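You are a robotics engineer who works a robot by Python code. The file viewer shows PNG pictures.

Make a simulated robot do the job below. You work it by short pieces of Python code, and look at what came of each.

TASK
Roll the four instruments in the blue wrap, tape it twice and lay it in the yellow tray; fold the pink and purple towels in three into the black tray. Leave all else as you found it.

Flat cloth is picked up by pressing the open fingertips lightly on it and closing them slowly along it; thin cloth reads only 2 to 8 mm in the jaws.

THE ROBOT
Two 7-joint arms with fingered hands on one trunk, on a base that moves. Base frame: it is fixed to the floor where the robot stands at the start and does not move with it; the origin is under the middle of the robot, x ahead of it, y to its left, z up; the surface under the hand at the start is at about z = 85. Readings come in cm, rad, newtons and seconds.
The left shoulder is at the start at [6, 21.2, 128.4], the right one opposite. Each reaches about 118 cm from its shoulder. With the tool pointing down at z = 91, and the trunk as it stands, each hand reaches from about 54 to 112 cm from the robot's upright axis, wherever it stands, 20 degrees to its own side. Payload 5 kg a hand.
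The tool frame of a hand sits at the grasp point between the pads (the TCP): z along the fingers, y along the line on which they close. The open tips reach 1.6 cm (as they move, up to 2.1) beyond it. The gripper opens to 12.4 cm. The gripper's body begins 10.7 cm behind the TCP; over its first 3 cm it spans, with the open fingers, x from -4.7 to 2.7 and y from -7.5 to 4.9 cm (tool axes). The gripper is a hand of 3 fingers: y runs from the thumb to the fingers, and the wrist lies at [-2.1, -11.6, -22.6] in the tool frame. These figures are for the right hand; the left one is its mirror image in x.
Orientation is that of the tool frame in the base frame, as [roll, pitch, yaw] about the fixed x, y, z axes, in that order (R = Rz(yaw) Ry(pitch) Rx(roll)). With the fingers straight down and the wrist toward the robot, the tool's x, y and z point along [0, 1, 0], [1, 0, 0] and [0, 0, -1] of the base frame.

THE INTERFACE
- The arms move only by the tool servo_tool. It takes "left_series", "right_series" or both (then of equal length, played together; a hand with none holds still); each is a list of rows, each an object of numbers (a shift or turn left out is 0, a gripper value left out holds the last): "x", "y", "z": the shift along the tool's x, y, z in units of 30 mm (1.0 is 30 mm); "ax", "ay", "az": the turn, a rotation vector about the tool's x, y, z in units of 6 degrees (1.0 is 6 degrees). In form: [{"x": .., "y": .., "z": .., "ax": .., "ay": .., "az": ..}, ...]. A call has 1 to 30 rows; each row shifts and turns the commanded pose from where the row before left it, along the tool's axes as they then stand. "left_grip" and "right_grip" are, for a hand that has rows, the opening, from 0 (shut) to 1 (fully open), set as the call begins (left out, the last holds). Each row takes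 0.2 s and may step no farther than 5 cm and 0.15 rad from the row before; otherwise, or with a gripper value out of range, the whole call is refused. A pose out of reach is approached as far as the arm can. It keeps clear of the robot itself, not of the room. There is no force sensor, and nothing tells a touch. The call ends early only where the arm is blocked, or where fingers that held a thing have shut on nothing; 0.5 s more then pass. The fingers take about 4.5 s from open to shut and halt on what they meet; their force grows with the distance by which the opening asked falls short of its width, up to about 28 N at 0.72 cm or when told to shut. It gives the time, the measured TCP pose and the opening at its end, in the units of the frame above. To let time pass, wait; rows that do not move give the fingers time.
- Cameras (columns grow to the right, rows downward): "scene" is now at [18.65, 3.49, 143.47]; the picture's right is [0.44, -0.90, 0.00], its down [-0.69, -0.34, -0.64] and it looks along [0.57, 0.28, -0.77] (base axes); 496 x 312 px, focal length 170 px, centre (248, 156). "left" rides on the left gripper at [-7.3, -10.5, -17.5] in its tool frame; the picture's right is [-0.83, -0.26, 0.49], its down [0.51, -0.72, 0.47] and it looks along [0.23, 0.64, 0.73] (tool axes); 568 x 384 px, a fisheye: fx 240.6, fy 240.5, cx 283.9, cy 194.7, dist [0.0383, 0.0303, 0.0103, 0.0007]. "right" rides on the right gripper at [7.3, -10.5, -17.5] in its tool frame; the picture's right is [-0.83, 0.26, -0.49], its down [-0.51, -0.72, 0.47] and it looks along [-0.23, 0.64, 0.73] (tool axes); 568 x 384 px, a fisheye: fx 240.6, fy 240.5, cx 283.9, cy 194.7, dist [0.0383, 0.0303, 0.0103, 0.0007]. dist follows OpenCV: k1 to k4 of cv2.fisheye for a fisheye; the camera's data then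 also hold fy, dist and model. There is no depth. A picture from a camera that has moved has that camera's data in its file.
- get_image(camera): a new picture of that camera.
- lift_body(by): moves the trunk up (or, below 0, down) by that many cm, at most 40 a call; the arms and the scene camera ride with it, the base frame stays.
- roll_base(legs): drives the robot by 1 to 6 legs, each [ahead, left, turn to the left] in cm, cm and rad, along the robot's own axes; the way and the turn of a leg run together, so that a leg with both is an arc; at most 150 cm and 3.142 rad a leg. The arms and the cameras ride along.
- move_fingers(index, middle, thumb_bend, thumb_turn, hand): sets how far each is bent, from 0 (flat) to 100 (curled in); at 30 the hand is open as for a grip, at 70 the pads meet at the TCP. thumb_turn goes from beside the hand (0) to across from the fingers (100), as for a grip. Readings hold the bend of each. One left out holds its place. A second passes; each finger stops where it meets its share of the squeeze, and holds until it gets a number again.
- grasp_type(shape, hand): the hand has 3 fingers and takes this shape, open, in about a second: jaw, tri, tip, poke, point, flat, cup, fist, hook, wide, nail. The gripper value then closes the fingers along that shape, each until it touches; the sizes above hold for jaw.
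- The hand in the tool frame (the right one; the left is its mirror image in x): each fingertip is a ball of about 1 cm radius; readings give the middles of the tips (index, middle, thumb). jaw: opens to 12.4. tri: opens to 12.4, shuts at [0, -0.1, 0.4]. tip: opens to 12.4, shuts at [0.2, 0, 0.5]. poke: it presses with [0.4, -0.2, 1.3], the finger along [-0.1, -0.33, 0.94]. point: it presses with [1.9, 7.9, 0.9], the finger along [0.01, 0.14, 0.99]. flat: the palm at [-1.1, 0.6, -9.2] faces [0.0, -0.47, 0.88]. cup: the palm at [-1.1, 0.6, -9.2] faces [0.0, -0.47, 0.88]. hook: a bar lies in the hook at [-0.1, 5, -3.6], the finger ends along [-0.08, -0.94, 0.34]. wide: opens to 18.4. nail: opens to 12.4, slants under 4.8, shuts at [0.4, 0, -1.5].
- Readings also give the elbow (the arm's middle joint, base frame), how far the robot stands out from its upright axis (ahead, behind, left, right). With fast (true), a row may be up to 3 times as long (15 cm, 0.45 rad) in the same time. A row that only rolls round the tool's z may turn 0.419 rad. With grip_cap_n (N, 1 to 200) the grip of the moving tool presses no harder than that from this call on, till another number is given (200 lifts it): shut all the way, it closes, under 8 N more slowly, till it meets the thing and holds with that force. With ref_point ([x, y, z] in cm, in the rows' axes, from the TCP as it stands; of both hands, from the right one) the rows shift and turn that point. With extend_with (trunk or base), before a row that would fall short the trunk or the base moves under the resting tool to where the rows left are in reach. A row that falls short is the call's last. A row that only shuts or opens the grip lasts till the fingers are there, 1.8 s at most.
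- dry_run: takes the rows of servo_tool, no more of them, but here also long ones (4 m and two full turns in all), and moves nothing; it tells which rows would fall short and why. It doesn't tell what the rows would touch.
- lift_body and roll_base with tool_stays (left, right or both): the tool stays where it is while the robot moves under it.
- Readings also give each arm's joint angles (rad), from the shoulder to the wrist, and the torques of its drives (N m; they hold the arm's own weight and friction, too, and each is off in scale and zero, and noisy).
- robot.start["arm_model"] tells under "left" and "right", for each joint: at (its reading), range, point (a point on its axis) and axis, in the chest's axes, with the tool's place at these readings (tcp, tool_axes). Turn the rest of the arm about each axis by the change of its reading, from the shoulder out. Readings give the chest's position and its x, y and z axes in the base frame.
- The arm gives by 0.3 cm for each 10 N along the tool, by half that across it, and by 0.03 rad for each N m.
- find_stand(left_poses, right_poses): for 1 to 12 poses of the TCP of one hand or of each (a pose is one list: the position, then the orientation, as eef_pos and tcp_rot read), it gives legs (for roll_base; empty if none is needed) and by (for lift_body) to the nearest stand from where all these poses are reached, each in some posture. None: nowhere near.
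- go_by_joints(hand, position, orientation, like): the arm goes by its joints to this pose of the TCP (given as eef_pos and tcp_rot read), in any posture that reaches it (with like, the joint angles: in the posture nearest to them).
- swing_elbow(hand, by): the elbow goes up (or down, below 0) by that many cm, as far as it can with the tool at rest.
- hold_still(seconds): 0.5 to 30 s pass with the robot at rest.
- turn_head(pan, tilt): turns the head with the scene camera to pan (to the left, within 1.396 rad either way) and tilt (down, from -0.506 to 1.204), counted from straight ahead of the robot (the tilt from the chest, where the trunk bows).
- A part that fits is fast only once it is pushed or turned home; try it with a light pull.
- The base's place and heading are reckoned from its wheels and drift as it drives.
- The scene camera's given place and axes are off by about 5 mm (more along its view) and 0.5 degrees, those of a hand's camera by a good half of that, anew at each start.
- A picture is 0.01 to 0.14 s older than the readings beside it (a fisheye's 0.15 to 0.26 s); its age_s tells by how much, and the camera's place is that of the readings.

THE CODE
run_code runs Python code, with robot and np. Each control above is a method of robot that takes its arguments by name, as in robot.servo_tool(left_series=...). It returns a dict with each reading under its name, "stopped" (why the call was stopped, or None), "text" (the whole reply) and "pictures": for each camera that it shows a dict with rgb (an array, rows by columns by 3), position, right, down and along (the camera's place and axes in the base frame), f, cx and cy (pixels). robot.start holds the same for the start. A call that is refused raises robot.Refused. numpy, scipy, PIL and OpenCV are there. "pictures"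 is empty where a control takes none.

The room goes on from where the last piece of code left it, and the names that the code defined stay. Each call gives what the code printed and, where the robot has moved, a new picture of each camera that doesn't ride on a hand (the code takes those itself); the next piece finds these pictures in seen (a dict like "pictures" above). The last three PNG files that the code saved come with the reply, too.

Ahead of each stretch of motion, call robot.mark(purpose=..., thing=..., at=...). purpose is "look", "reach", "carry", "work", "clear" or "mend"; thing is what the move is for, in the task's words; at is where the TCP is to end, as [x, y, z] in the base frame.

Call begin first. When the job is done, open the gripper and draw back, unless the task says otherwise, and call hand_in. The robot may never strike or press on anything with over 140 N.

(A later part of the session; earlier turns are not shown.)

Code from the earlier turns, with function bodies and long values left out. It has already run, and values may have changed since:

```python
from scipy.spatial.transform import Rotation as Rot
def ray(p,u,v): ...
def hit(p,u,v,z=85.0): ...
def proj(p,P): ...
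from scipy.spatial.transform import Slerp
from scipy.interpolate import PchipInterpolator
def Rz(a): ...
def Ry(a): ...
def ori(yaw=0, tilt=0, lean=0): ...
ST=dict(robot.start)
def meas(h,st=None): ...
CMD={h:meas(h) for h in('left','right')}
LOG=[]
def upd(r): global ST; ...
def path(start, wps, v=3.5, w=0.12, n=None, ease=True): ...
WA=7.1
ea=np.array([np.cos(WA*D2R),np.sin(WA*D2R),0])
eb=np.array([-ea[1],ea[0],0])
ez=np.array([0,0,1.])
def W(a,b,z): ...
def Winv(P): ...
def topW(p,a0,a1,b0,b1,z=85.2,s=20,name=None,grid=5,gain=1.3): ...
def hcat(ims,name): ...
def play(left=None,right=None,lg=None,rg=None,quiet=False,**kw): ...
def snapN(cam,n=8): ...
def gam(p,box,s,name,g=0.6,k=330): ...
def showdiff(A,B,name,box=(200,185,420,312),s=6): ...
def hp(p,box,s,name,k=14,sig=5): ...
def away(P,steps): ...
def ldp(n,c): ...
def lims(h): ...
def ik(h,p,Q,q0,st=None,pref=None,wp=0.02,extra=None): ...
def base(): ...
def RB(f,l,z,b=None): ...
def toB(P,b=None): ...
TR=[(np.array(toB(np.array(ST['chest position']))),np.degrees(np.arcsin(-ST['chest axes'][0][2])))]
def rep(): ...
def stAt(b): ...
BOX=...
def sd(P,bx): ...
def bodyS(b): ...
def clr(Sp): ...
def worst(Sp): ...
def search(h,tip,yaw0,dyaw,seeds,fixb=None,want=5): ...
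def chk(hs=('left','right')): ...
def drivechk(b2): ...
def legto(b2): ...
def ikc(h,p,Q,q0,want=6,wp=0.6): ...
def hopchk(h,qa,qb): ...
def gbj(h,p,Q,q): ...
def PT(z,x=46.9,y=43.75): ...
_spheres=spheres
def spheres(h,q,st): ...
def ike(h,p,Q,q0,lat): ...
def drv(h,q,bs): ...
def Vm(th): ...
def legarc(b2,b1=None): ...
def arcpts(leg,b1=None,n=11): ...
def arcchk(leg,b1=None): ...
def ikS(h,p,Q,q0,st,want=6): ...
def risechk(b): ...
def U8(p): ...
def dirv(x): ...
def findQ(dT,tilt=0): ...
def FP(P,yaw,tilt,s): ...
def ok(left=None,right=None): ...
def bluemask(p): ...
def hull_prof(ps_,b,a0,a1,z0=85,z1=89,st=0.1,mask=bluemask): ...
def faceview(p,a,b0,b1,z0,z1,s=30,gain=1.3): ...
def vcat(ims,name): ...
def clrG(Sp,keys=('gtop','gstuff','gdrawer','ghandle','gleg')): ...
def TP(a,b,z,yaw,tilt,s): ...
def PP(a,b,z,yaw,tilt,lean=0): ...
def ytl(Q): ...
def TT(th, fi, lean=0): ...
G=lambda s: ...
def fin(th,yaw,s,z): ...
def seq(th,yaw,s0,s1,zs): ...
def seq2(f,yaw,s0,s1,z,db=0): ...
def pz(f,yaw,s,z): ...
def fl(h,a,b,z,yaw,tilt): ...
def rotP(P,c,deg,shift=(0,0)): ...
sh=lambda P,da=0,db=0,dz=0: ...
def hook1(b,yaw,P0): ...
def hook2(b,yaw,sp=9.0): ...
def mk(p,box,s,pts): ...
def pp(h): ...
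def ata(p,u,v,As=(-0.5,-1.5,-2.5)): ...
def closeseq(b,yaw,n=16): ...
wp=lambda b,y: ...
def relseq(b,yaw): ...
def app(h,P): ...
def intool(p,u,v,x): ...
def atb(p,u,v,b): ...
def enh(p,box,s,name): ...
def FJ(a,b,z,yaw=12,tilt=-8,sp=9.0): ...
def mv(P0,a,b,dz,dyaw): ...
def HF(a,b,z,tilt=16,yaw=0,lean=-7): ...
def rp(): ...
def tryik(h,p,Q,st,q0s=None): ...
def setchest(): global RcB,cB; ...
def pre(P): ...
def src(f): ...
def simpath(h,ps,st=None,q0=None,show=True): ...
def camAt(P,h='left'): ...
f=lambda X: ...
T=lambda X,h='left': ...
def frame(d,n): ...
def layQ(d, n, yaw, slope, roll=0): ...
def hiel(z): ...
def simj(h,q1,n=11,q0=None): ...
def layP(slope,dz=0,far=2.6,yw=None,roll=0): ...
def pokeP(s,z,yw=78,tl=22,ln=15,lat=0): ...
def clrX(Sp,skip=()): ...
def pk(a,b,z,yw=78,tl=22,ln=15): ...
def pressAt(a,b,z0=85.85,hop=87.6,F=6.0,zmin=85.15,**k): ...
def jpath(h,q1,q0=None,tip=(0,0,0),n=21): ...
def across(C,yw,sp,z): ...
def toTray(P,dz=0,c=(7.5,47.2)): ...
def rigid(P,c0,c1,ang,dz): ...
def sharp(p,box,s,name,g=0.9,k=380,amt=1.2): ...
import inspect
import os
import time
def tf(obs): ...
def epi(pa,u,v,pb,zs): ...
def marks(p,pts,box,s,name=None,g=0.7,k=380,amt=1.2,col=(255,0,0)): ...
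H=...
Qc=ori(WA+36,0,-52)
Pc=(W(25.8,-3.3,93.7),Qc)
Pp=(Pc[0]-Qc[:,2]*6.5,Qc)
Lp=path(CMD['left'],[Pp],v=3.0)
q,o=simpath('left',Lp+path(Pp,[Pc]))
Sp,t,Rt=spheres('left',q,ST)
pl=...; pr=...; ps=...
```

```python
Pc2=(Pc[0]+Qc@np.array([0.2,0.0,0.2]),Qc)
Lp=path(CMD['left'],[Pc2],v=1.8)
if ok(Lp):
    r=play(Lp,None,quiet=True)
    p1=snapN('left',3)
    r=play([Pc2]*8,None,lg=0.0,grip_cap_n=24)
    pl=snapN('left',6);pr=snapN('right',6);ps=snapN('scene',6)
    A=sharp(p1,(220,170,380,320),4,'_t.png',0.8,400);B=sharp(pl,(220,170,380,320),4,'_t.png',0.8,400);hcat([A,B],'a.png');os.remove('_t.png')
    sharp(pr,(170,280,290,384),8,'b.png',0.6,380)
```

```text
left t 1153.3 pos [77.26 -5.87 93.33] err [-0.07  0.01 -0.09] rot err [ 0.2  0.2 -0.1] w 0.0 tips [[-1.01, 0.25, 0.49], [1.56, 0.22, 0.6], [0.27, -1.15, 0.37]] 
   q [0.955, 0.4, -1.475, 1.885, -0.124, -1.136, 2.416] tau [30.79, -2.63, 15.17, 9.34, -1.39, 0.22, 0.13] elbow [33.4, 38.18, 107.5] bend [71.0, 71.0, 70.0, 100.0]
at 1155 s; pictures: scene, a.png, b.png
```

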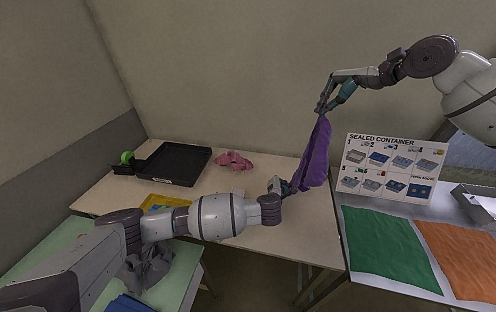

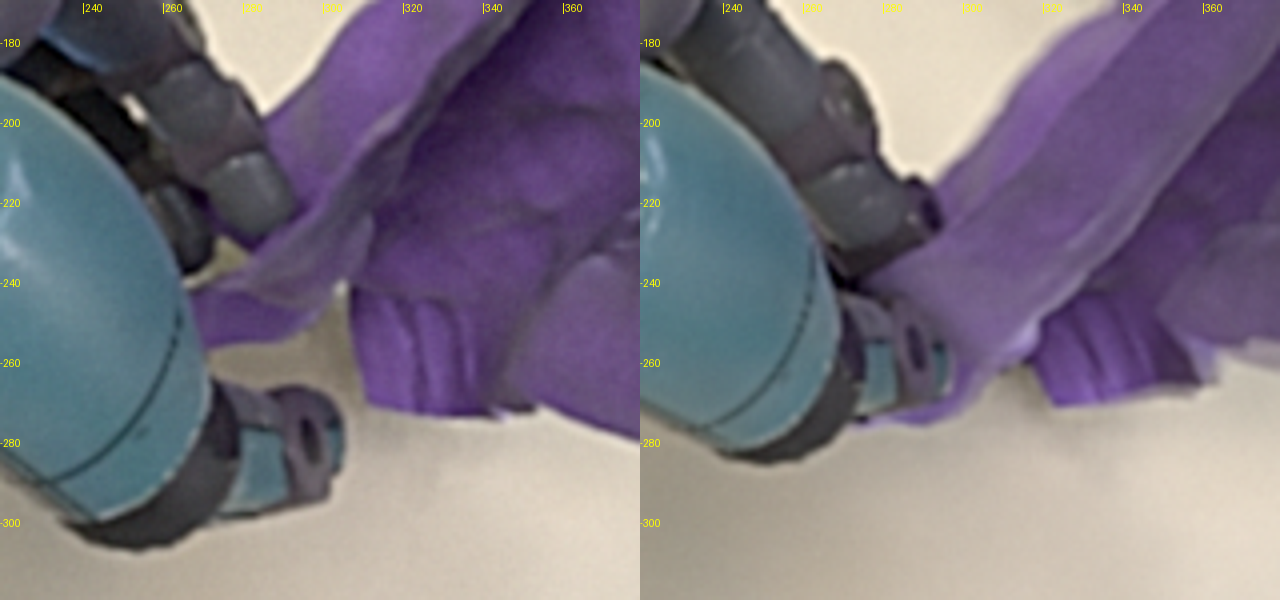

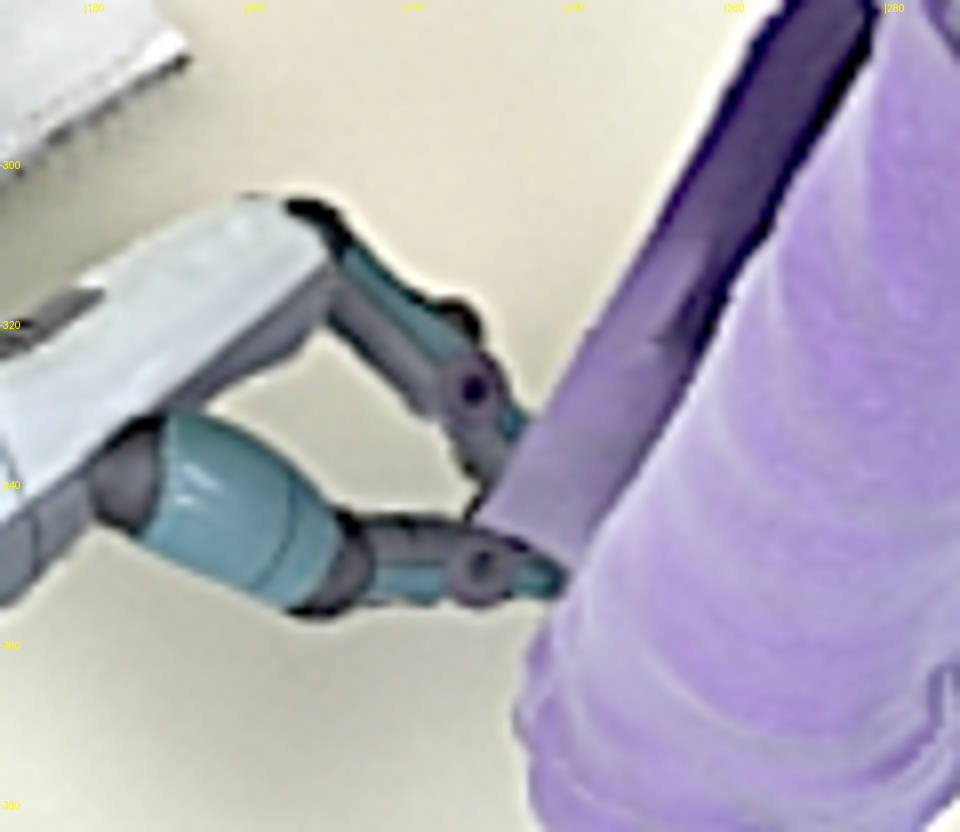

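```python
print(np.linalg.norm(meas('left')[0]-meas('right')[0]))
def pairpath(c0,d0,c1,d1,QL,QR,n,L0,L1,mid=None):
    # centre c, direction d (left->right hand) swung on a sphere
    out=([],[]);sl=Slerp([0,1],Rot.from_matrix([QL[0],QL[1]]));sr=Slerp([0,1],Rot.from_matrix([QR[0],QR[1]]))
    om=np.arccos(np.clip(d0@d1,-1,1))
    for i in range(1,n+1):
        s=i/n;s=s*s*(3-2*s)*0.6+0.4*s
        d=(np.sin((1-s)*om)*d0+np.sin(s*om)*d1)/np.sin(om) if om>1e-3 else d0
        c=c0+(c1-c0)*s+(0 if mid is None else mid*4*s*(1-s));Ls=L0+(L1-L0)*s-1.5*4*s*(1-s)
        out[0].append((c-d*Ls/2,sl(s).as_matrix()));out[1].append((c+d*Ls/2,sr(s).as_matrix()))
    return out
l0,r0=CMD['left'][0],CMD['right'][0];L0=np.linalg.norm(r0-l0)
l1,r1=W(6,-7,119),W(41.5,-14,119);L1=np.linalg.norm(r1-l1);print(L0,L1)
Lp,Rp=pairpath((l0+r0)/2,(r0-l0)/L0,(l1+r1)/2,(r1-l1)/L1,(CMD['left'][1],ori(WA+35,0,-25)),(CMD['right'][1],ori(WA+50,0,10)),18,L0,L1)
qs={}
for h,ps_ in(('left',Lp),('right',Rp)):
    q,o=simpath(h,ps_);qs[h]=spheres(h,q,ST)[0];print(clrX(qs[h]))
dd=np.linalg.norm(qs['left'][:,None,:3]-qs['right'][None,:,:3],axis=2)-qs['left'][:,None,3]-qs['right'][None,:,3];print(dd.min())
print(ok(Lp,Rp))
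Le=(W(9,12,87.5),ori(WA+55,0,-15));Re=(W(44.5,5.5,87.5),ori(WA+55,0,0))
for h,a_,b_ in(('left',Lp,Le),('right',Rp,Re)):
    q,o=simpath(h,a_+path(a_[-1],[b_]));print(clrX(spheres(h,q,ST)[0]))
```

```text
38.06345885491755
37.89336034844343 36.18355980276126
left max e 0.0 max a 0.0 min clr (13.7, 'gstuff', 6) end q [ 1.67  0.15 -1.53  2.34  0.87 -1.95  2.58] elbow [51.0, 32.0, 137.0]
(33.8, 'table', 12)
right max e 0.0 max a 0.0 min clr (62.8, 'gstuff', 0) end q [ 1.32  0.98 -0.94  1.5   1.63 -1.26 -0.19] elbow [60.0, -54.0, 129.0]
(10.3, 'wall', 15)
10.544256746526877
True
left max e 0.0 max a 0.0 min clr (13.7, 'gstuff', 6) end q [ 1.37  0.42 -1.98  2.14  0.49 -1.76  2.71] elbow [41.0, 42.0, 122.0]
(2.4, 'table', 12)
right max e 0.0 max a 0.0 min clr (47.2, 'gtop', 18) end q [ 1.1   0.6  -1.15  1.26  1.24 -0.84 -0.23] elbow [62.0, -39.0, 116.0]
(2.5, 'table', 12)
at 1155 s; pictures: scene
```

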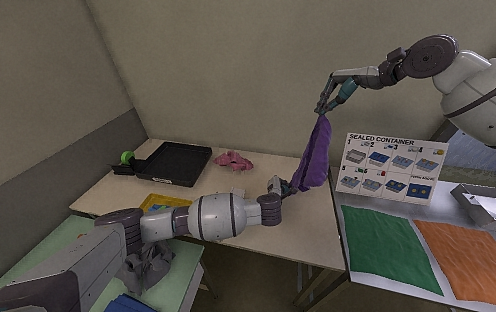

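```python
l1,r1=W(8,-6,119),W(43,-15,119);L1=np.linalg.norm(r1-l1);print(L0,L1)
Lp,Rp=pairpath((l0+r0)/2,(r0-l0)/L0,(l1+r1)/2,(r1-l1)/L1,(CMD['left'][1],ori(WA+22,8,-35)),(CMD['right'][1],ori(WA+50,5,10)),16,L0,L1)
for h,ps_ in(('left',Lp),('right',Rp)):
    q,o=simpath(h,ps_);qs[h]=spheres(h,q,ST)[0];print(clrX(qs[h]))
robot.mark(purpose='work',thing='purple towel',at=[float(x) for x in l1])
if ok(Lp,Rp):
    r=play(Lp,Rp);time.sleep(2)
    pl=snapN('left',3);pr=snapN('right',3);ps=snapN('scene',6)
    gam(pl,(100,0,568,384),2,'a.png',0.7,340);gam(pr,(0,0,468,384),2,'b.png',0.7,340);sharp(ps,(230,90,400,250),6,'c.png')
```

```text
37.89336034844343 36.1386219991853
left max e 0.0 max a 0.0 min clr (13.7, 'gstuff', 6) end q [ 1.24  0.25 -1.33  2.43  0.33 -1.93  2.1 ] elbow [44.0, 35.0, 118.0]
(22.8, 'ytray', 4)
right max e 0.0 max a 0.0 min clr (62.8, 'gstuff', 0) end q [ 1.28  1.   -0.91  1.48  1.66 -1.18 -0.24] elbow [59.0, -55.0, 129.0]
(9.4, 'wall', 15)
left t 1158.2 pos [ 60.03 -10.99 118.88] err [ 0.01 -0.1  -0.12] rot err [0.3 0.5 0.1] w 0.0 tips [[-1.01, 0.25, 0.49], [1.56, 0.22, 0.6], [0.3, -1.02, 0.45]] 
   q [1.243, 0.243, -1.326, 2.428, 0.339, -1.941, 2.1] tau [30.38, -4.22, 14.71, 5.57, -0.64, 0.12, -0.04] elbow [44.4, 34.4, 118.12] bend [71.0, 71.0, 70.0, 100.0]
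right t 1158.2 pos [ 95.9  -15.32 118.96] err [-0.01 -0.14 -0.04] rot err [ 0.2  0.  -0.3] w 0.0 tips [[1.18, 0.21, 0.47], [-1.51, 0.15, 0.39], [0.01, -0.65, 0.44]] 
   q [1.271, 1.004, -0.904, 1.485, 1.663, -1.178, -0.239] tau [41.26, 9.29, 19.68, 3.25, -0.75, 1.48, 0.02] elbow [59.0, -55.2, 128.39] bend [70.0, 72.0, 70.0, 100.0]
at 1160 s; pictures: scene, a.png, b.png, c.png
```

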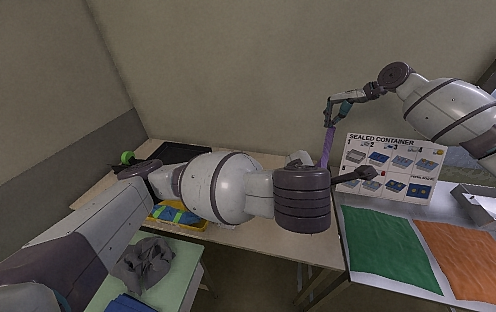

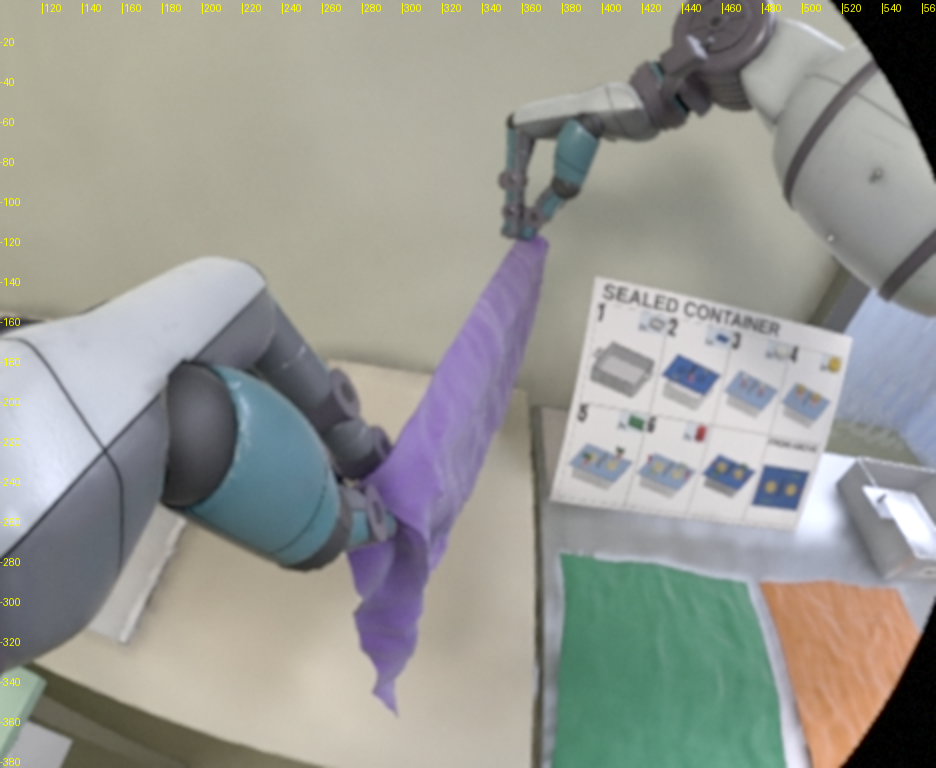

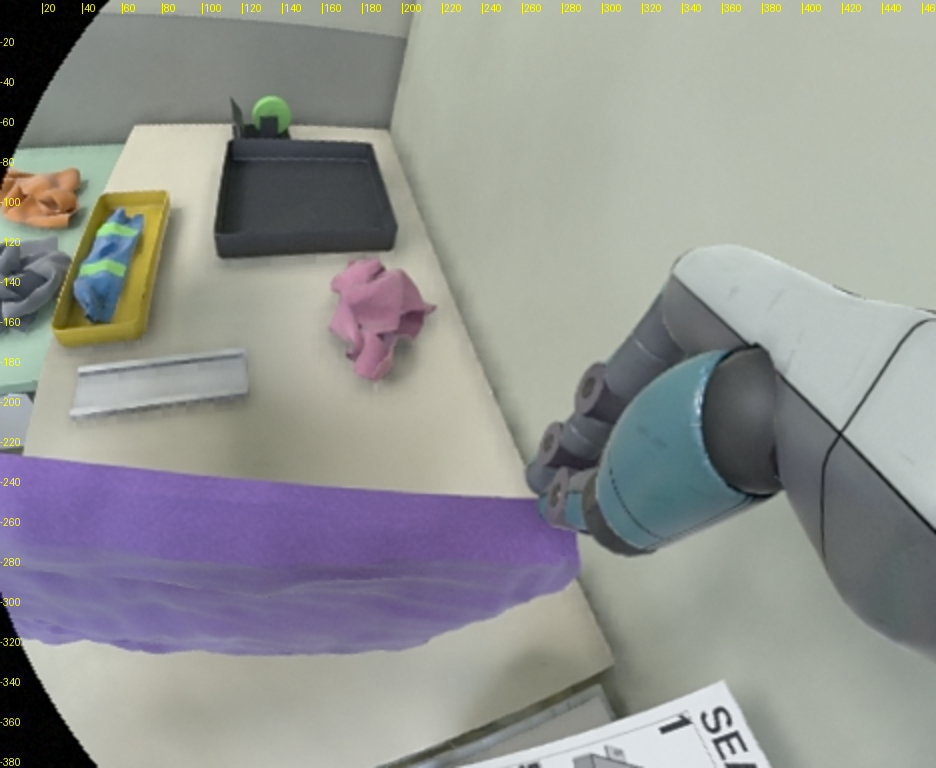

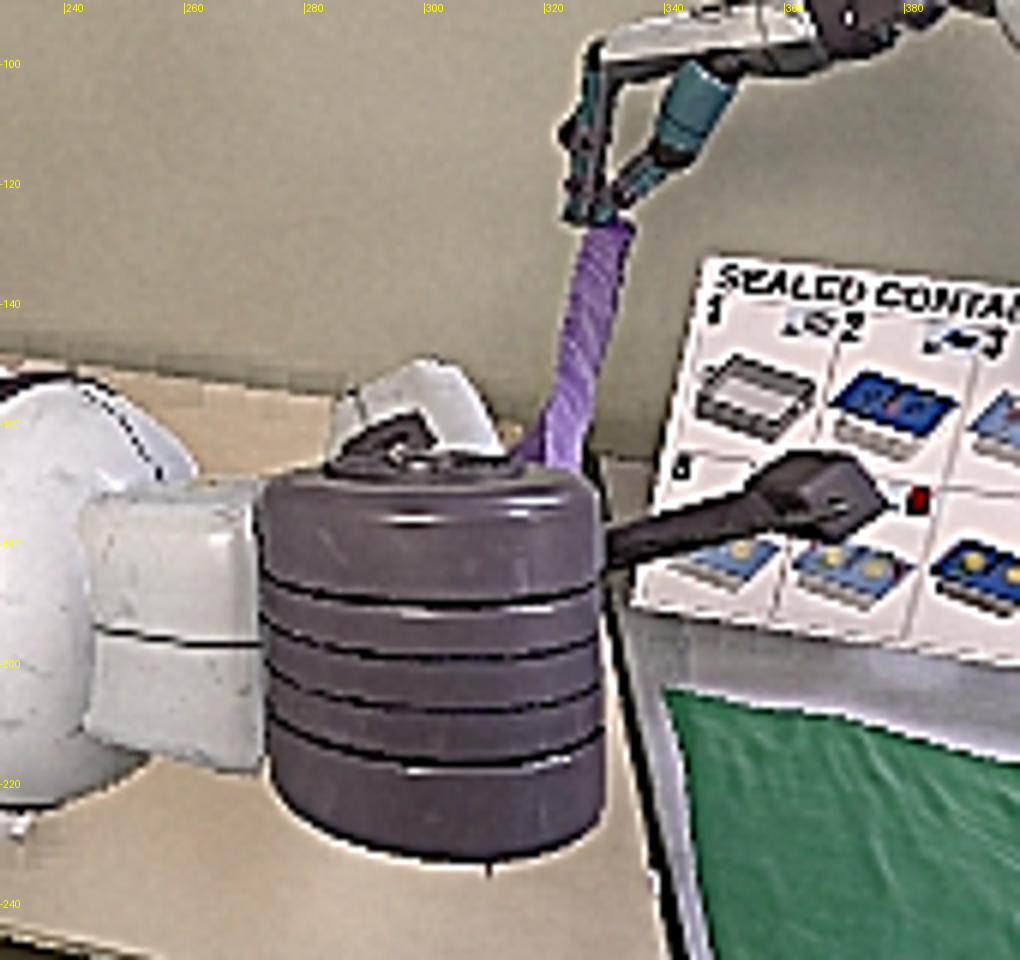

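```python
tf([(pl,297.5,356.5),(ps,312.5,236)])
def onplane(p,u,v,P0,n):
    d=ray(p,u,v);t=((P0-p['position'])@n)/(d@n);return p['position']+d*t
dh=meas('right')[0]-meas('left')[0];dh/=np.linalg.norm(dh);nh=np.cross(dh,ez)
for uv in [(20,320),(80,325),(150,326),(200,323),(240,309),(288,290),(287,268),(10,226),(150,240)]:print(uv,f(onplane(pr,*uv,meas('left')[0],nh)))
for uv in [(297.5,356.5),(287,345),(312,290),(322,275),(350,215),(372,125)]:print(uv,f(onplane(pl,*uv,meas('left')[0],nh)))
sharp(pl,(250,200,350,370),7,'a.png',0.7,400)
```

```text
[ 2.9  -9.75 99.71] [0.28 0.28] dist from right tcp 44.8
(20, 320) [-0.29 -3.96 78.78]
(80, 325) [12.14 -7.17 77.15]
(150, 326) [ 27.37 -11.1   77.94]
(200, 323) [ 38.05 -13.86  80.24]
(240, 309) [ 44.21 -15.46  93.04]
(288, 290) [ 49.21 -16.75 103.59]
(287, 268) [ 45.3  -15.74 113.07]
(10, 226) [ 21.28  -9.53 119.98]
(150, 240) [ 31.82 -12.26 119.35]
(297.5, 356.5) [  291.97   -79.45 -1278.21]
(287, 345) [16.53 -8.31 49.77]
(312, 290) [ 36.75 -13.53  55.42]
(322, 275) [ 57.7  -18.94  32.44]
(350, 215) [174.99 -49.24 -36.83]
(372, 125) [112.08 -32.99  88.81]
at 1160 s; pictures: a.png
```

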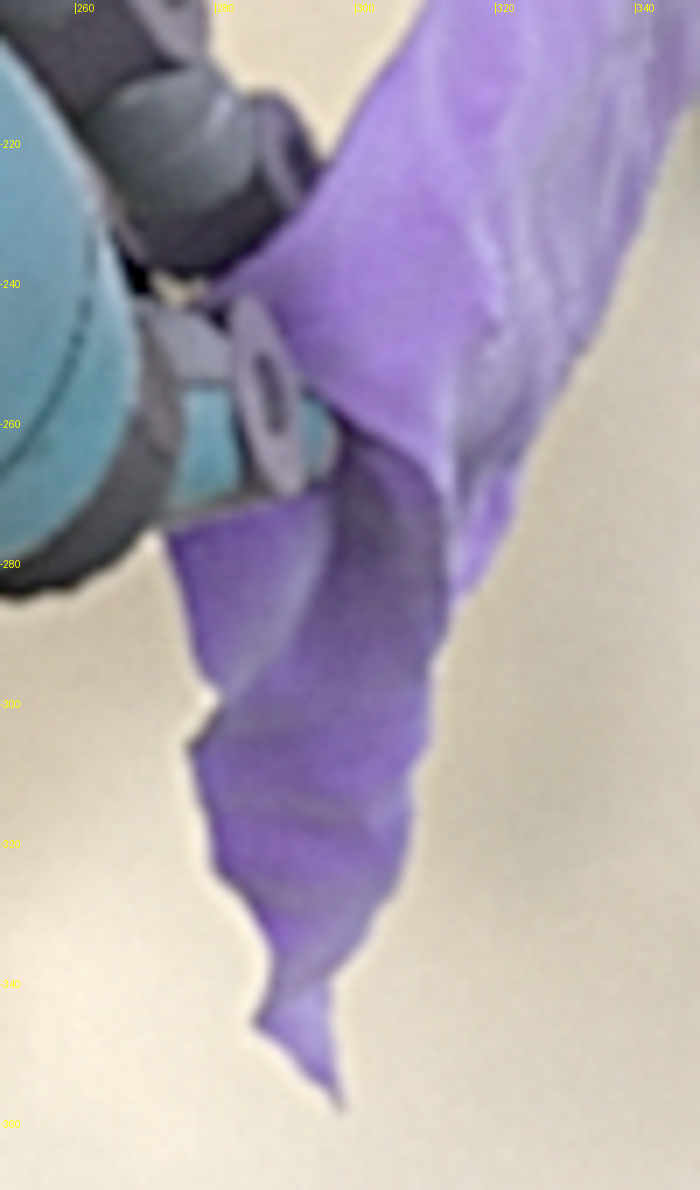

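```python
Lw=[(W(7.5,-10.5,114.5),ori(WA+22,8,-33)),(W(9.7,2,101.5),ori(WA+30,4,-25)),(W(12,14.5,88.2),ori(WA+40,0,-15))]
Rw=[(W(42.9,-17.3,114.5),ori(WA+50,4,8)),(W(45.1,-4.6,101.5),ori(WA+52,2,4)),(W(47.4,8,88.2),ori(WA+55,0,0))]
def pair(Lw,Rw,v=2.0,w=0.12,ease=True):
    # common timing for both hands
    sL=[CMD['left']]+Lw;sR=[CMD['right']]+Rw
    seg=[max(max(np.linalg.norm(s[i+1][0]-s[i][0])/v,Rot.from_matrix(s[i][1].T@s[i+1][1]).magnitude()/w) for s in(sL,sR)) for i in range(len(Lw))]
    t=np.r_[0,np.cumsum(np.maximum(seg,1e-3))];N=int(np.ceil(t[-1]*1.1+1))
    vel=np.minimum(1,np.minimum(np.arange(N)+1.0,N-np.arange(N)*1.0)/2.2) if ease else np.ones(N)
    tt=np.clip(np.cumsum(vel)/vel.sum()*t[-1],0,t[-1]);o=[]
    for s in(sL,sR):
        fp=PchipInterpolator(t,np.array([a[0] for a in s]),axis=0);sl=Slerp(t,Rot.from_matrix([a[1] for a in s]))
        o.append([(fp(x),sl(x).as_matrix()) for x in tt])
    return o
def both(Lp,Rp,st=None):
    qs={}
    for h,ps_ in(('left',Lp),('right',Rp)):
        if not ps_: qs[h]=[spheres(h,np.array(ST[h+'_joint angles']),ST)[0]];continue
        q=np.array(ST[h+'_joint angles']);S=[];E=[]
        for P in ps_:
            q,e,a,pts=ik(h,P[0],P[1],q,st=st or ST);S.append(spheres(h,q,st or ST)[0]);E.append((e,a))
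        qs[h]=S;print(h,'err',np.max(E,0).round(3),'q',q.round(2),'elbow',f(pts[3]).round(),'clr',min(clrX(s,skip=('table',)) for s in S),min(clrX(s) for s in S))
    N=max(len(qs['left']),len(qs['right']));m=[]
    for i in range(N):
        A=qs['left'][min(i,len(qs['left'])-1)];B=qs['right'][min(i,len(qs['right'])-1)]
        m.append((np.linalg.norm(A[:,None,:3]-B[None,:,:3],axis=2)-A[:,None,3]-B[None,:,3]).min())
    print('between hands',round(min(m),1),'rows',N)
Lp,Rp=pair(Lw,Rw,v=2.1);both(Lp,Rp)
robot.mark(purpose='work',thing='purple towel',at=[float(x) for x in Lw[-1][0]])
if ok(Lp,Rp):
    r=play(Lp,Rp);time.sleep(1)
    pl=snapN('left',4);pr=snapN('right',4);ps=snapN('scene',8)
    gam(pl,(100,0,568,384),2,'a.png',0.7,340);gam(pr,(0,0,468,384),2,'b.png',0.7,340);topW(U8(ps),-5,60,-30,25,85.3,14,'c.png',gain=1.6)
```

```text
left err [0. 0.] q [ 1.05  0.62 -1.59  2.15  0.24 -1.62  2.12] elbow [-15.  55. 113.] clr (3.1, 'rack', 12) (3.1, 'rack', 12)
right err [0. 0.] q [ 1.14  0.52 -1.14  1.13  1.26 -0.85 -0.29] elbow [  8. -30. 116.] clr (5.9, 'wall', 15) (3.2, 'table', 12)
between hands 11.0 rows 24
left t 1164.9 pos [61.21  9.9  88.26] err [-0.07 -0.06  0.06] rot err [ 0.2  0.2 -0.2] w 0.0 tips [[-0.9, 0.3, 0.47], [1.56, 0.22, 0.6], [0.3, -1.02, 0.45]] 
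   q [1.042, 0.62, -1.583, 2.15, 0.236, -1.63, 2.105] tau [27.59, 5.36, 13.33, 8.72, -0.96, -0.31, 0.18] elbow [29.1, 46.7, 113.11] bend [70.0, 71.0, 70.0, 100.0]
right t 1164.9 pos [97.33  8.26 88.4 ] err [0.1  0.06 0.2 ] rot err [ 0.4 -0.3 -0. ] w 0.0 tips [[1.18, 0.21, 0.47], [-1.51, 0.15, 0.39], [0.01, -0.65, 0.44]] 
   q [1.129, 0.52, -1.131, 1.134, 1.257, -0.852, -0.295] tau [50.93, 5.25, 17.25, 8.56, -0.09, 1.32, 0.2] elbow [63.1, -34.69, 116.3] bend [70.0, 72.0, 70.0, 100.0]
at 1165 s; pictures: scene, a.png, b.png, c.png
```

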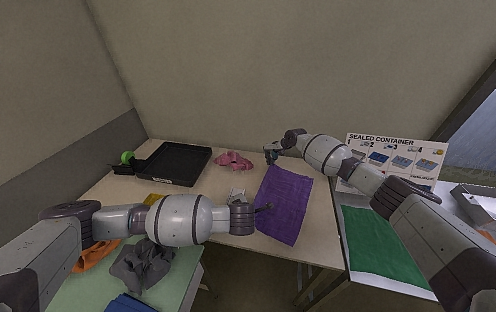

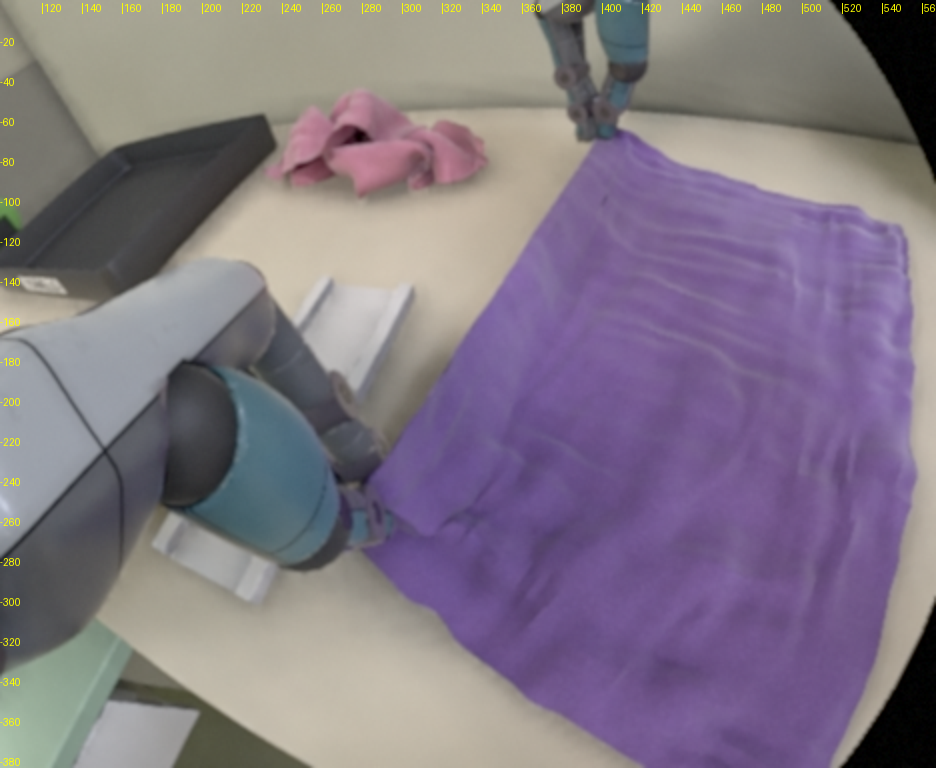

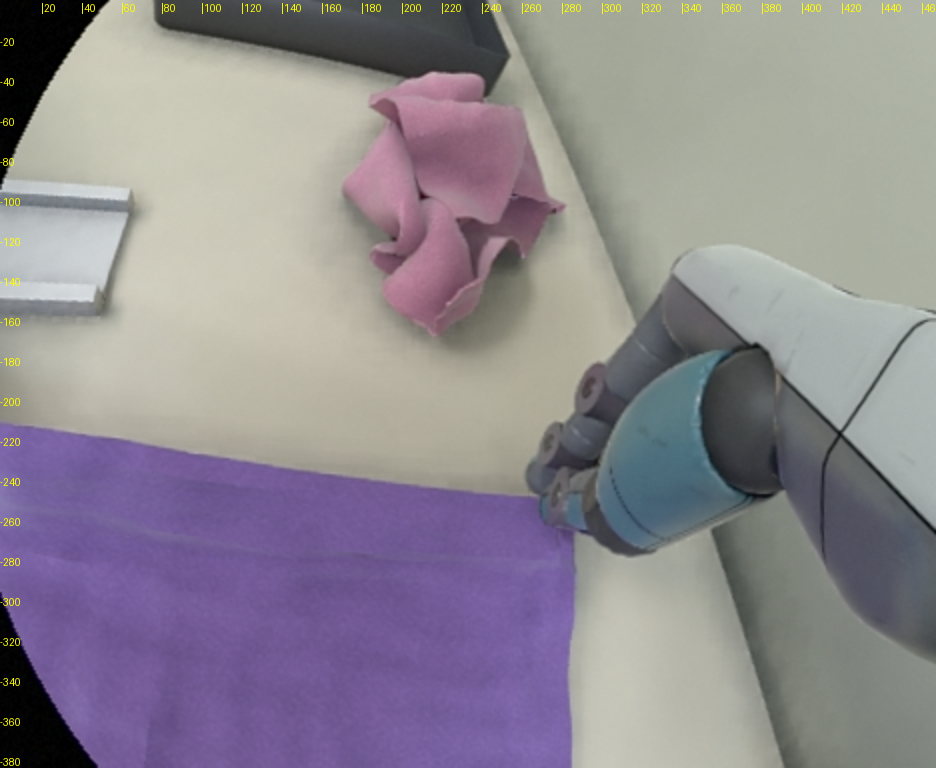

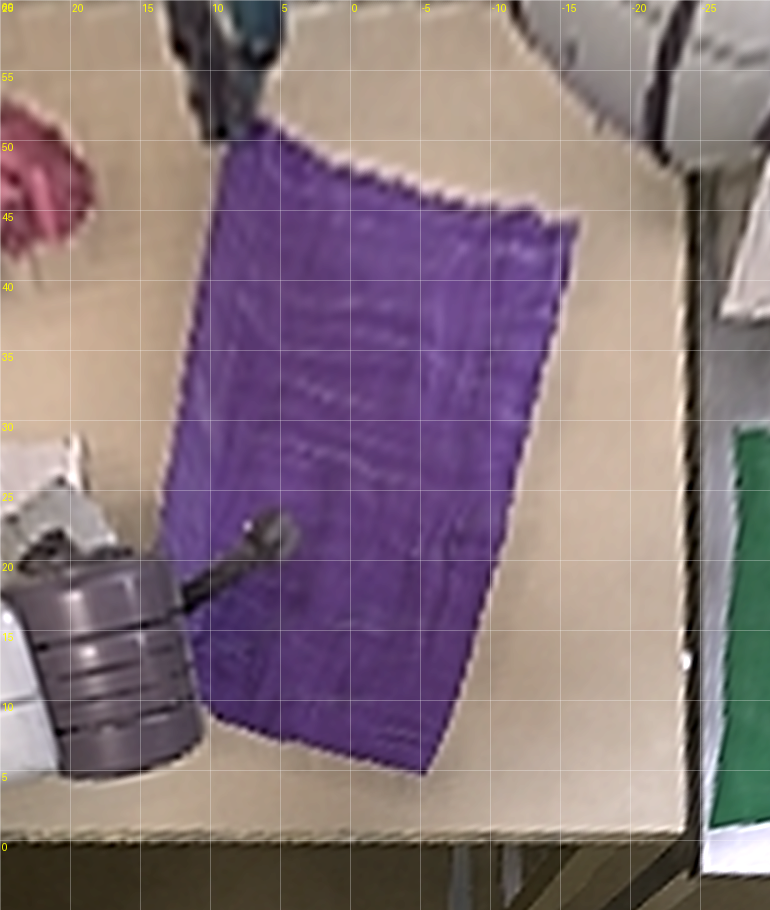

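```python
Ppink=dict(L=pl,R=pr,S=ps)
print(ST['stands out'],ST['trunk travel left (down, up)'],base(),f(np.array([base()[0],base()[1],0])))
for k,B in BOX.items():
    c,Rm,lo,hi=B;cs=np.array([c+Rm@np.array([x,y,0]) for x in(lo[0],hi[0]) for y in(lo[1],hi[1])]);print(k,Winv(cs)[:,:2].round(0).tolist(),lo[2],hi[2])
print([(c.round(1).tolist(),round(b,1)) for c,b in TR])
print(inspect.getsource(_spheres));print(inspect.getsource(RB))
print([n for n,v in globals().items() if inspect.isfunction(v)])
```

```text
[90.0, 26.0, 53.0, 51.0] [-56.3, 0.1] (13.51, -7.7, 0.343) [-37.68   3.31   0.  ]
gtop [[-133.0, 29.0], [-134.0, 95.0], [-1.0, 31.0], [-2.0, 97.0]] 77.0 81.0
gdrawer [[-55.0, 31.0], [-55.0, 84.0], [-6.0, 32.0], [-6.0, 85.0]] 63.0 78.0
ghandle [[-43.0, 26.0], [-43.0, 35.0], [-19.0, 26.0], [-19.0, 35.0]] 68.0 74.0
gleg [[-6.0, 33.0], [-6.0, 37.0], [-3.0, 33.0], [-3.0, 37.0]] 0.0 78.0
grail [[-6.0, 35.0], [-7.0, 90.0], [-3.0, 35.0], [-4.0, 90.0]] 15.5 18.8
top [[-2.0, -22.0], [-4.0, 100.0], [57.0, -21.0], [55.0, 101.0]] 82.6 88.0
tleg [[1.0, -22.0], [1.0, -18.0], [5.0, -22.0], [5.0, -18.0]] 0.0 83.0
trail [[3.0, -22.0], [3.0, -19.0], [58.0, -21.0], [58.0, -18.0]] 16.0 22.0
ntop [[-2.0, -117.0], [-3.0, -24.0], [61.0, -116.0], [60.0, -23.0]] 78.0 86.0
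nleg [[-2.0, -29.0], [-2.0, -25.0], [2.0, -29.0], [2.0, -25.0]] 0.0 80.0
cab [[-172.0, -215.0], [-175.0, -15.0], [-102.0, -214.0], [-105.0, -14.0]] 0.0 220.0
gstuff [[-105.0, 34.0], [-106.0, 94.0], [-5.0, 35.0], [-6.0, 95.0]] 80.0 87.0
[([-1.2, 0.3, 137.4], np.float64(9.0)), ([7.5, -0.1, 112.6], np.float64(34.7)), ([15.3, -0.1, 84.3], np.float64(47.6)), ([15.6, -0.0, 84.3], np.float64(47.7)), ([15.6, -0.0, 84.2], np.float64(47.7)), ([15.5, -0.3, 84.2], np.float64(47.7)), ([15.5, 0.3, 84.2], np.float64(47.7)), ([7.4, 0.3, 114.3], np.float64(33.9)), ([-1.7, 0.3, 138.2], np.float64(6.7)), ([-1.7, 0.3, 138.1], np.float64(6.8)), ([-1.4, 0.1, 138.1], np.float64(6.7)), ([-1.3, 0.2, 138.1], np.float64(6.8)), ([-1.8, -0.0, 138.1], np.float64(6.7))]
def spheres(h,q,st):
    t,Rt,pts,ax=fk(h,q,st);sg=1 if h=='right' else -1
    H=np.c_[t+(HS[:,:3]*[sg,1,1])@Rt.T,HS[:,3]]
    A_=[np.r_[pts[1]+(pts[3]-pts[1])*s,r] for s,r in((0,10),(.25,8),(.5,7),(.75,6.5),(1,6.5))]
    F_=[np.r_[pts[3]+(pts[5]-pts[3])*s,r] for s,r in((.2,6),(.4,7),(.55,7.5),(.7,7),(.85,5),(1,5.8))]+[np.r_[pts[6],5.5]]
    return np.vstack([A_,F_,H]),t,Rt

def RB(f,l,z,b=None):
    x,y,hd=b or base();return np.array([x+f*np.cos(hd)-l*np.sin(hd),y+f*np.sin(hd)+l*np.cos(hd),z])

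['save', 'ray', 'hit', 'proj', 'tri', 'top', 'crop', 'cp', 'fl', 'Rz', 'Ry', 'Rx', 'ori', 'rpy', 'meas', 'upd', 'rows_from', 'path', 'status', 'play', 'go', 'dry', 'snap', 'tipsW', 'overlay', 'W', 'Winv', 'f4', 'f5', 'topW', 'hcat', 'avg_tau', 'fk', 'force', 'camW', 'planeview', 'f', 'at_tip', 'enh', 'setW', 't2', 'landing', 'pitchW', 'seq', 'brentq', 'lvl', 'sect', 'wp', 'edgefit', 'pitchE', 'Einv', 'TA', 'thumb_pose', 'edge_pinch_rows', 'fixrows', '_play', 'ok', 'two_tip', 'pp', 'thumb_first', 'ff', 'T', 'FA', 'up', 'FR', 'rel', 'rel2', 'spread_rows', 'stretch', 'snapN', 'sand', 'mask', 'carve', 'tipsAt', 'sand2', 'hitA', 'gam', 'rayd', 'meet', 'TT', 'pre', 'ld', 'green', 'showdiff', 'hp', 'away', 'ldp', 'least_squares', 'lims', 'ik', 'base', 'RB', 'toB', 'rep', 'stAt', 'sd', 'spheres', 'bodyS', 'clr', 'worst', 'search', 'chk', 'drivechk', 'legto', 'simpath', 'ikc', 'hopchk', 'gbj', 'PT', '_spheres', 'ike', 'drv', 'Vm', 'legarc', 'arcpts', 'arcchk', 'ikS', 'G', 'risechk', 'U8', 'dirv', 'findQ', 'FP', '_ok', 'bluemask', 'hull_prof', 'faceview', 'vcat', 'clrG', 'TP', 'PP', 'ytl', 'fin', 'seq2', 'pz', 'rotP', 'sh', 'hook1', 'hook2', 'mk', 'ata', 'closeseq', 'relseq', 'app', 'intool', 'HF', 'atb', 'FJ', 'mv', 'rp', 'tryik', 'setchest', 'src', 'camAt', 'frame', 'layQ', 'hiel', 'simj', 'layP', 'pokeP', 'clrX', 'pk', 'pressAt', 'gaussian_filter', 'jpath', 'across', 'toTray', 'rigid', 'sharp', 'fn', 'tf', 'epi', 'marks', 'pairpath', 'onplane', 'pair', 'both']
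at 1165 s; pictures: none, as the robot has not moved
```

```python
print(sorted({(round(s['chest position'][2]),round(np.degrees(np.arctan2(-s['chest axes'][0][2],s['chest axes'][2][2]))),round(toB(np.array(s['chest position']),tuple(s['robot x, y, heading']))[0])) for s in LOG if 'chest position' in s}))
def stW(a,b,hd,cz=138):
    zs=[84.2,113,129,138];xs=[15.5,7.5,0.5,-1.8];bw=[47.7,34.3,18,6.7]
    P=W(a,b,0);B=(P[0],P[1],np.radians(hd+WA))
    return {'chest position':RB(np.interp(cz,zs,xs),0,cz,B),'chest axes':(Rz(hd+WA)@Ry(np.interp(cz,zs,bw))).T},B
def reach(h,P,st):
    best=None
    q0s=[[1.1,0.6,-1.1,1.2,1.2,-0.8,-0.2],[1.0,0.3,-0.6,0.9,0.6,-0.8,0.3]] if h=='right' else [[1.3,0.5,-1.6,1.3,0.7,-0.9,1.4],[1.0,0.4,-1.0,1.0,0.3,-0.9,1.0]]
    for q0 in q0s:
        q,e,a,pts=ik(h,P[0],P[1],np.array(q0),st=st)
        if best is None or e+20*a<best[1]+20*best[2]-0.01:best=(q,e,a,pts)
    return round(best[1]+20*best[2],1),round(best[0][3],2)
for (a,b,hd,cz) in [(-37.7,3.3,40,138),(-28,3,40,138),(-28,3,55,138),(-28,3,40,128),(-28,3,55,128),(-28,3,55,118),(-24,3,55,128)]:
    st,B=stW(a,b,hd,cz)
    o=[reach('right',(W(48,bb,z),ori(WA+85,t,0)),st) for bb,z,t in((77,125,15),(77,100,15),(65,88,10),(50,88,0))]
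    o2=[reach('left',(W(27.5,bb,z),ori(WA+50,t,0)),st) for bb,z,t in((77,125,10),(77,100,10),(65,88,0),(50,88,0))]
    o3=[reach('right',(W(aa,53,z),ori(WA+40,t,0)),st) for aa,z,t in((51,125,15),(51,100,15),(38,88,10),(25,88,0))]
    o4=[reach('left',(W(aa,73.5,z),ori(WA+10,t,0)),st) for aa,z,t in((51,125,15),(51,100,15),(38,88,10),(25,88,0))]
    print((a,b,hd,cz),'\n  hem a: R',np.array(o).tolist(),'L',np.array(o2).tolist(),'\n  hem b: R',np.array(o3).tolist(),'L',np.array(o4).tolist())
```

```text
[(84, 48, 15), (84, 48, 16), (113, 35, 7), (114, 34, 7), (129, 23, 4), (137, 9, -1), (138, 7, -2), (138, 7, -1)]
(-37.7, 3.3, 40, 138) 
  hem a: R [[10.3, 0.16], [12.5, 0.16], [8.1, 0.16], [0.9, 0.16]] L [[0.0, 1.09], [0.0, 1.02], [0.0, 1.02], [0.0, 1.28]] 
  hem b: R [[0.0, 1.07], [0.0, 0.96], [0.0, 1.18], [0.0, 1.39]] L [[8.1, 0.16], [10.3, 0.16], [3.6, 0.16], [0.0, 0.75]]
(-28, 3, 40, 138) 
  hem a: R [[4.1, 0.16], [6.0, 0.16], [1.4, 0.16], [0.0, 0.9]] L [[0.0, 1.41], [0.0, 1.34], [0.0, 1.36], [0.0, 1.59]] 
  hem b: R [[0.0, 1.36], [0.0, 1.28], [0.0, 1.4], [0.0, 1.55]] L [[0.2, 0.16], [2.0, 0.16], [0.0, 0.73], [0.0, 1.12]]
(-28, 3, 55, 138) 
  hem a: R [[0.0, 0.49], [0.5, 0.16], [0.0, 0.73], [0.0, 1.16]] L [[0.0, 1.19], [0.0, 1.12], [0.0, 1.15], [0.0, 1.42]] 
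  hem b: R [[0.0, 1.56], [0.0, 1.48], [0.0, 1.58], [0.0, 1.71]] L [[5.5, 0.16], [7.6, 0.16], [1.5, 0.16], [0.0, 0.84]]
(-28, 3, 40, 128) 
  hem a: R [[2.7, 0.16], [1.8, 0.16], [0.0, 0.74], [0.0, 1.17]] L [[0.0, 1.44], [0.0, 1.5], [0.0, 1.56], [0.0, 1.77]] 
  hem b: R [[0.0, 1.4], [0.0, 1.45], [0.0, 1.61], [0.0, 1.74]] L [[0.0, 0.47], [0.0, 0.6], [0.0, 1.06], [0.0, 1.35]]
(-28, 3, 55, 128) 
  hem a: R [[0.0, 0.63], [0.0, 0.72], [0.0, 1.06], [0.0, 1.38]] L [[0.0, 1.23], [0.0, 1.3], [0.0, 1.37], [0.0, 1.61]] 
  hem b: R [[0.0, 1.59], [0.0, 1.64], [0.0, 1.78], [0.0, 1.89]] L [[4.1, 0.16], [3.4, 0.16], [0.0, 0.73], [0.0, 1.12]]
(-28, 3, 55, 118) 
  hem a: R [[0.0, 0.76], [0.0, 1.01], [0.0, 1.32], [0.0, 1.58]] L [[0.0, 1.26], [0.0, 1.46], [0.0, 1.57], [0.0, 1.77]] 
  hem b: R [[0.0, 1.61], [0.0, 1.78], [0.0, 1.96], [0.0, 2.06]] L [[2.6, 0.16], [0.0, 0.46], [0.0, 1.07], [0.0, 1.36]]
(-24, 3, 55, 128) 
  hem a: R [[0.0, 0.82], [0.0, 0.9], [0.0, 1.19], [0.0, 1.49]] L [[0.0, 1.35], [0.0, 1.41], [0.0, 1.49], [0.0, 1.72]] 
  hem b: R [[0.0, 1.68], [0.0, 1.72], [0.0, 1.84], [0.0, 1.94]] L [[1.1, 0.16], [0.1, 0.16], [0.0, 0.92], [0.0, 1.24]]
at 1165 s; pictures: none, as the robot has not moved
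```

```python
cands=[]
def addp(n,p):
    if isinstance(p,dict) and 'rgb' in p and 'along' in p: cands.append((n,p))
for n,v in list(globals().items()):
    if isinstance(v,dict):
        addp(n,v)
        if 'rgb' not in v:
            for k,w in v.items(): addp(f'{n}.{k}',w)
    elif isinstance(v,(list,tuple)):
        for i,w in enumerate(v[:40]): addp(f'{n}[{i}]',w)
print(len(cands))
sel=[(n,p) for n,p in cands if p['along'][2]<-0.88 or p['along'][0]<0.05]
for n,p in sel: print(n,np.round(p['position']),np.round(p['along'],2),p['rgb'].shape[:2])
```

```text
82
R [50. 34. 21.] [-0.26  0.6  -0.76] (384, 568)
R0__ [ 80.  -8. 112.] [ 0.28 -0.07 -0.96] (384, 568)
D_.R [50. 34. 21.] [-0.26  0.6  -0.76] (384, 568)
D_.R0__ [ 80.  -8. 112.] [ 0.28 -0.07 -0.96] (384, 568)
at 1165 s; pictures: none, as the robot has not moved
```

```python
robot.mark(purpose='look',thing='black tray',at=[float(x) for x in CMD['right'][0]])
r=upd(robot.turn_head(pan=0.0,tilt=1.1))
ps=snapN('scene',8);gam(ps,(0,0,496,312),3,'a.png',0.55,340)
```

```text
at 1166 s; pictures: scene, a.png
```

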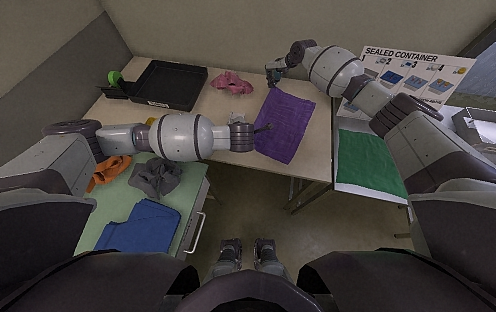

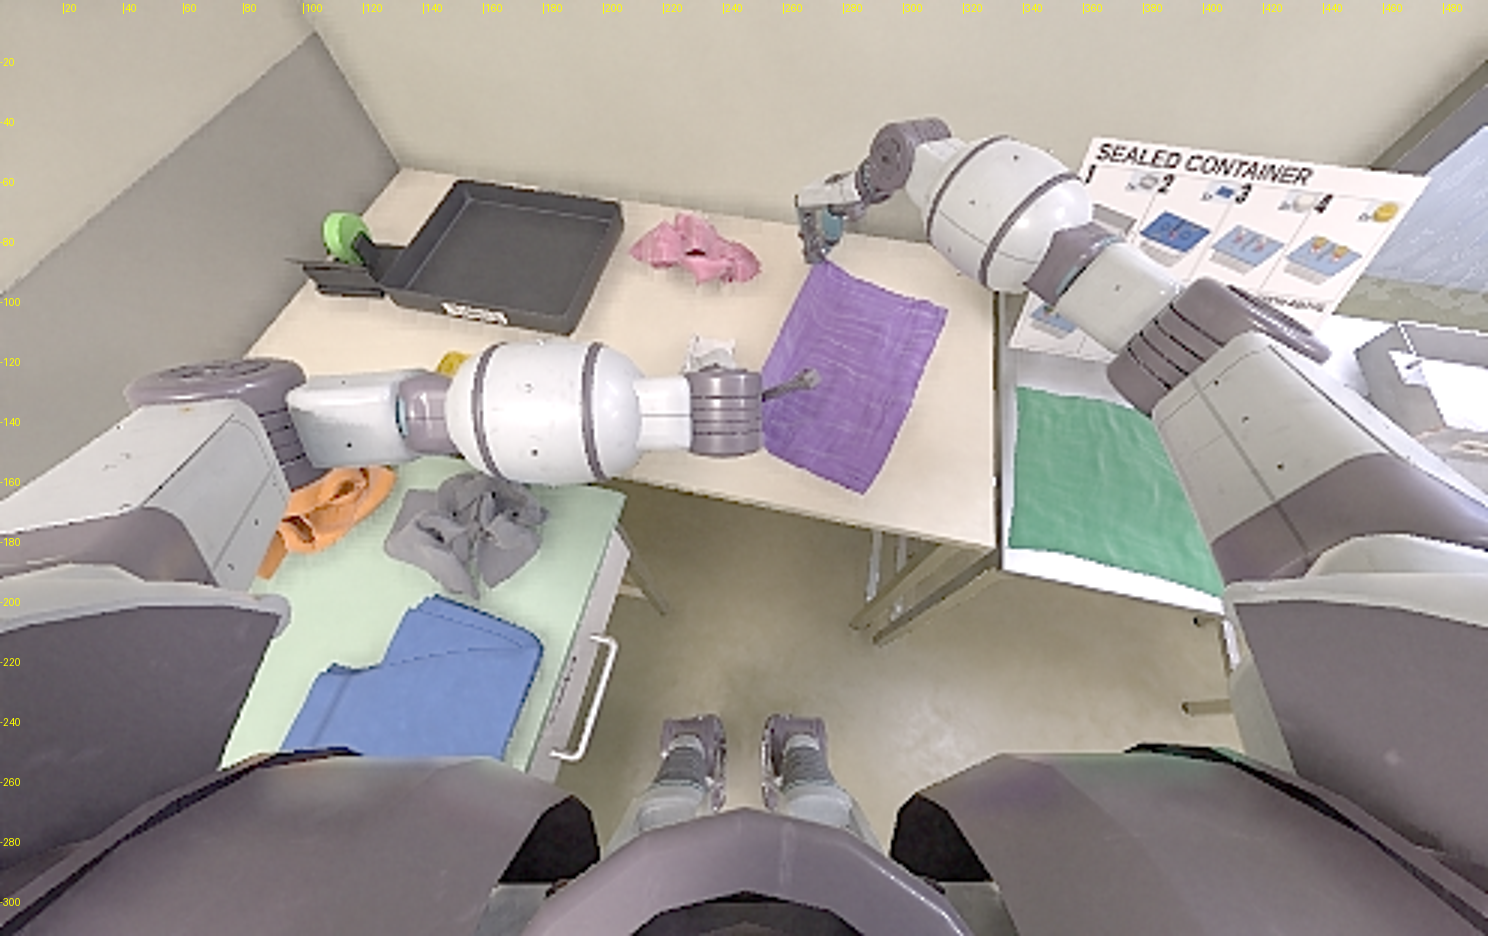

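```python
pl=snapN('left',8)
topW(U8(pl),0,35,-10,30,85.2,26,'a.png',gain=1.6)
topW(U8(ps),-3,55,-25,25,85.2,16,'b.png',gain=1.6)
print([toB(hit(ps,u,v,3)).round() for u,v in((219,238),(240,238),(255,238),(274,238))])
```

```text
[array([12., 23.,  3.]), array([12.,  6.,  3.]), array([12., -6.,  3.]), array([ 12., -21.,   3.])]
at 1166 s; pictures: a.png, b.png
```

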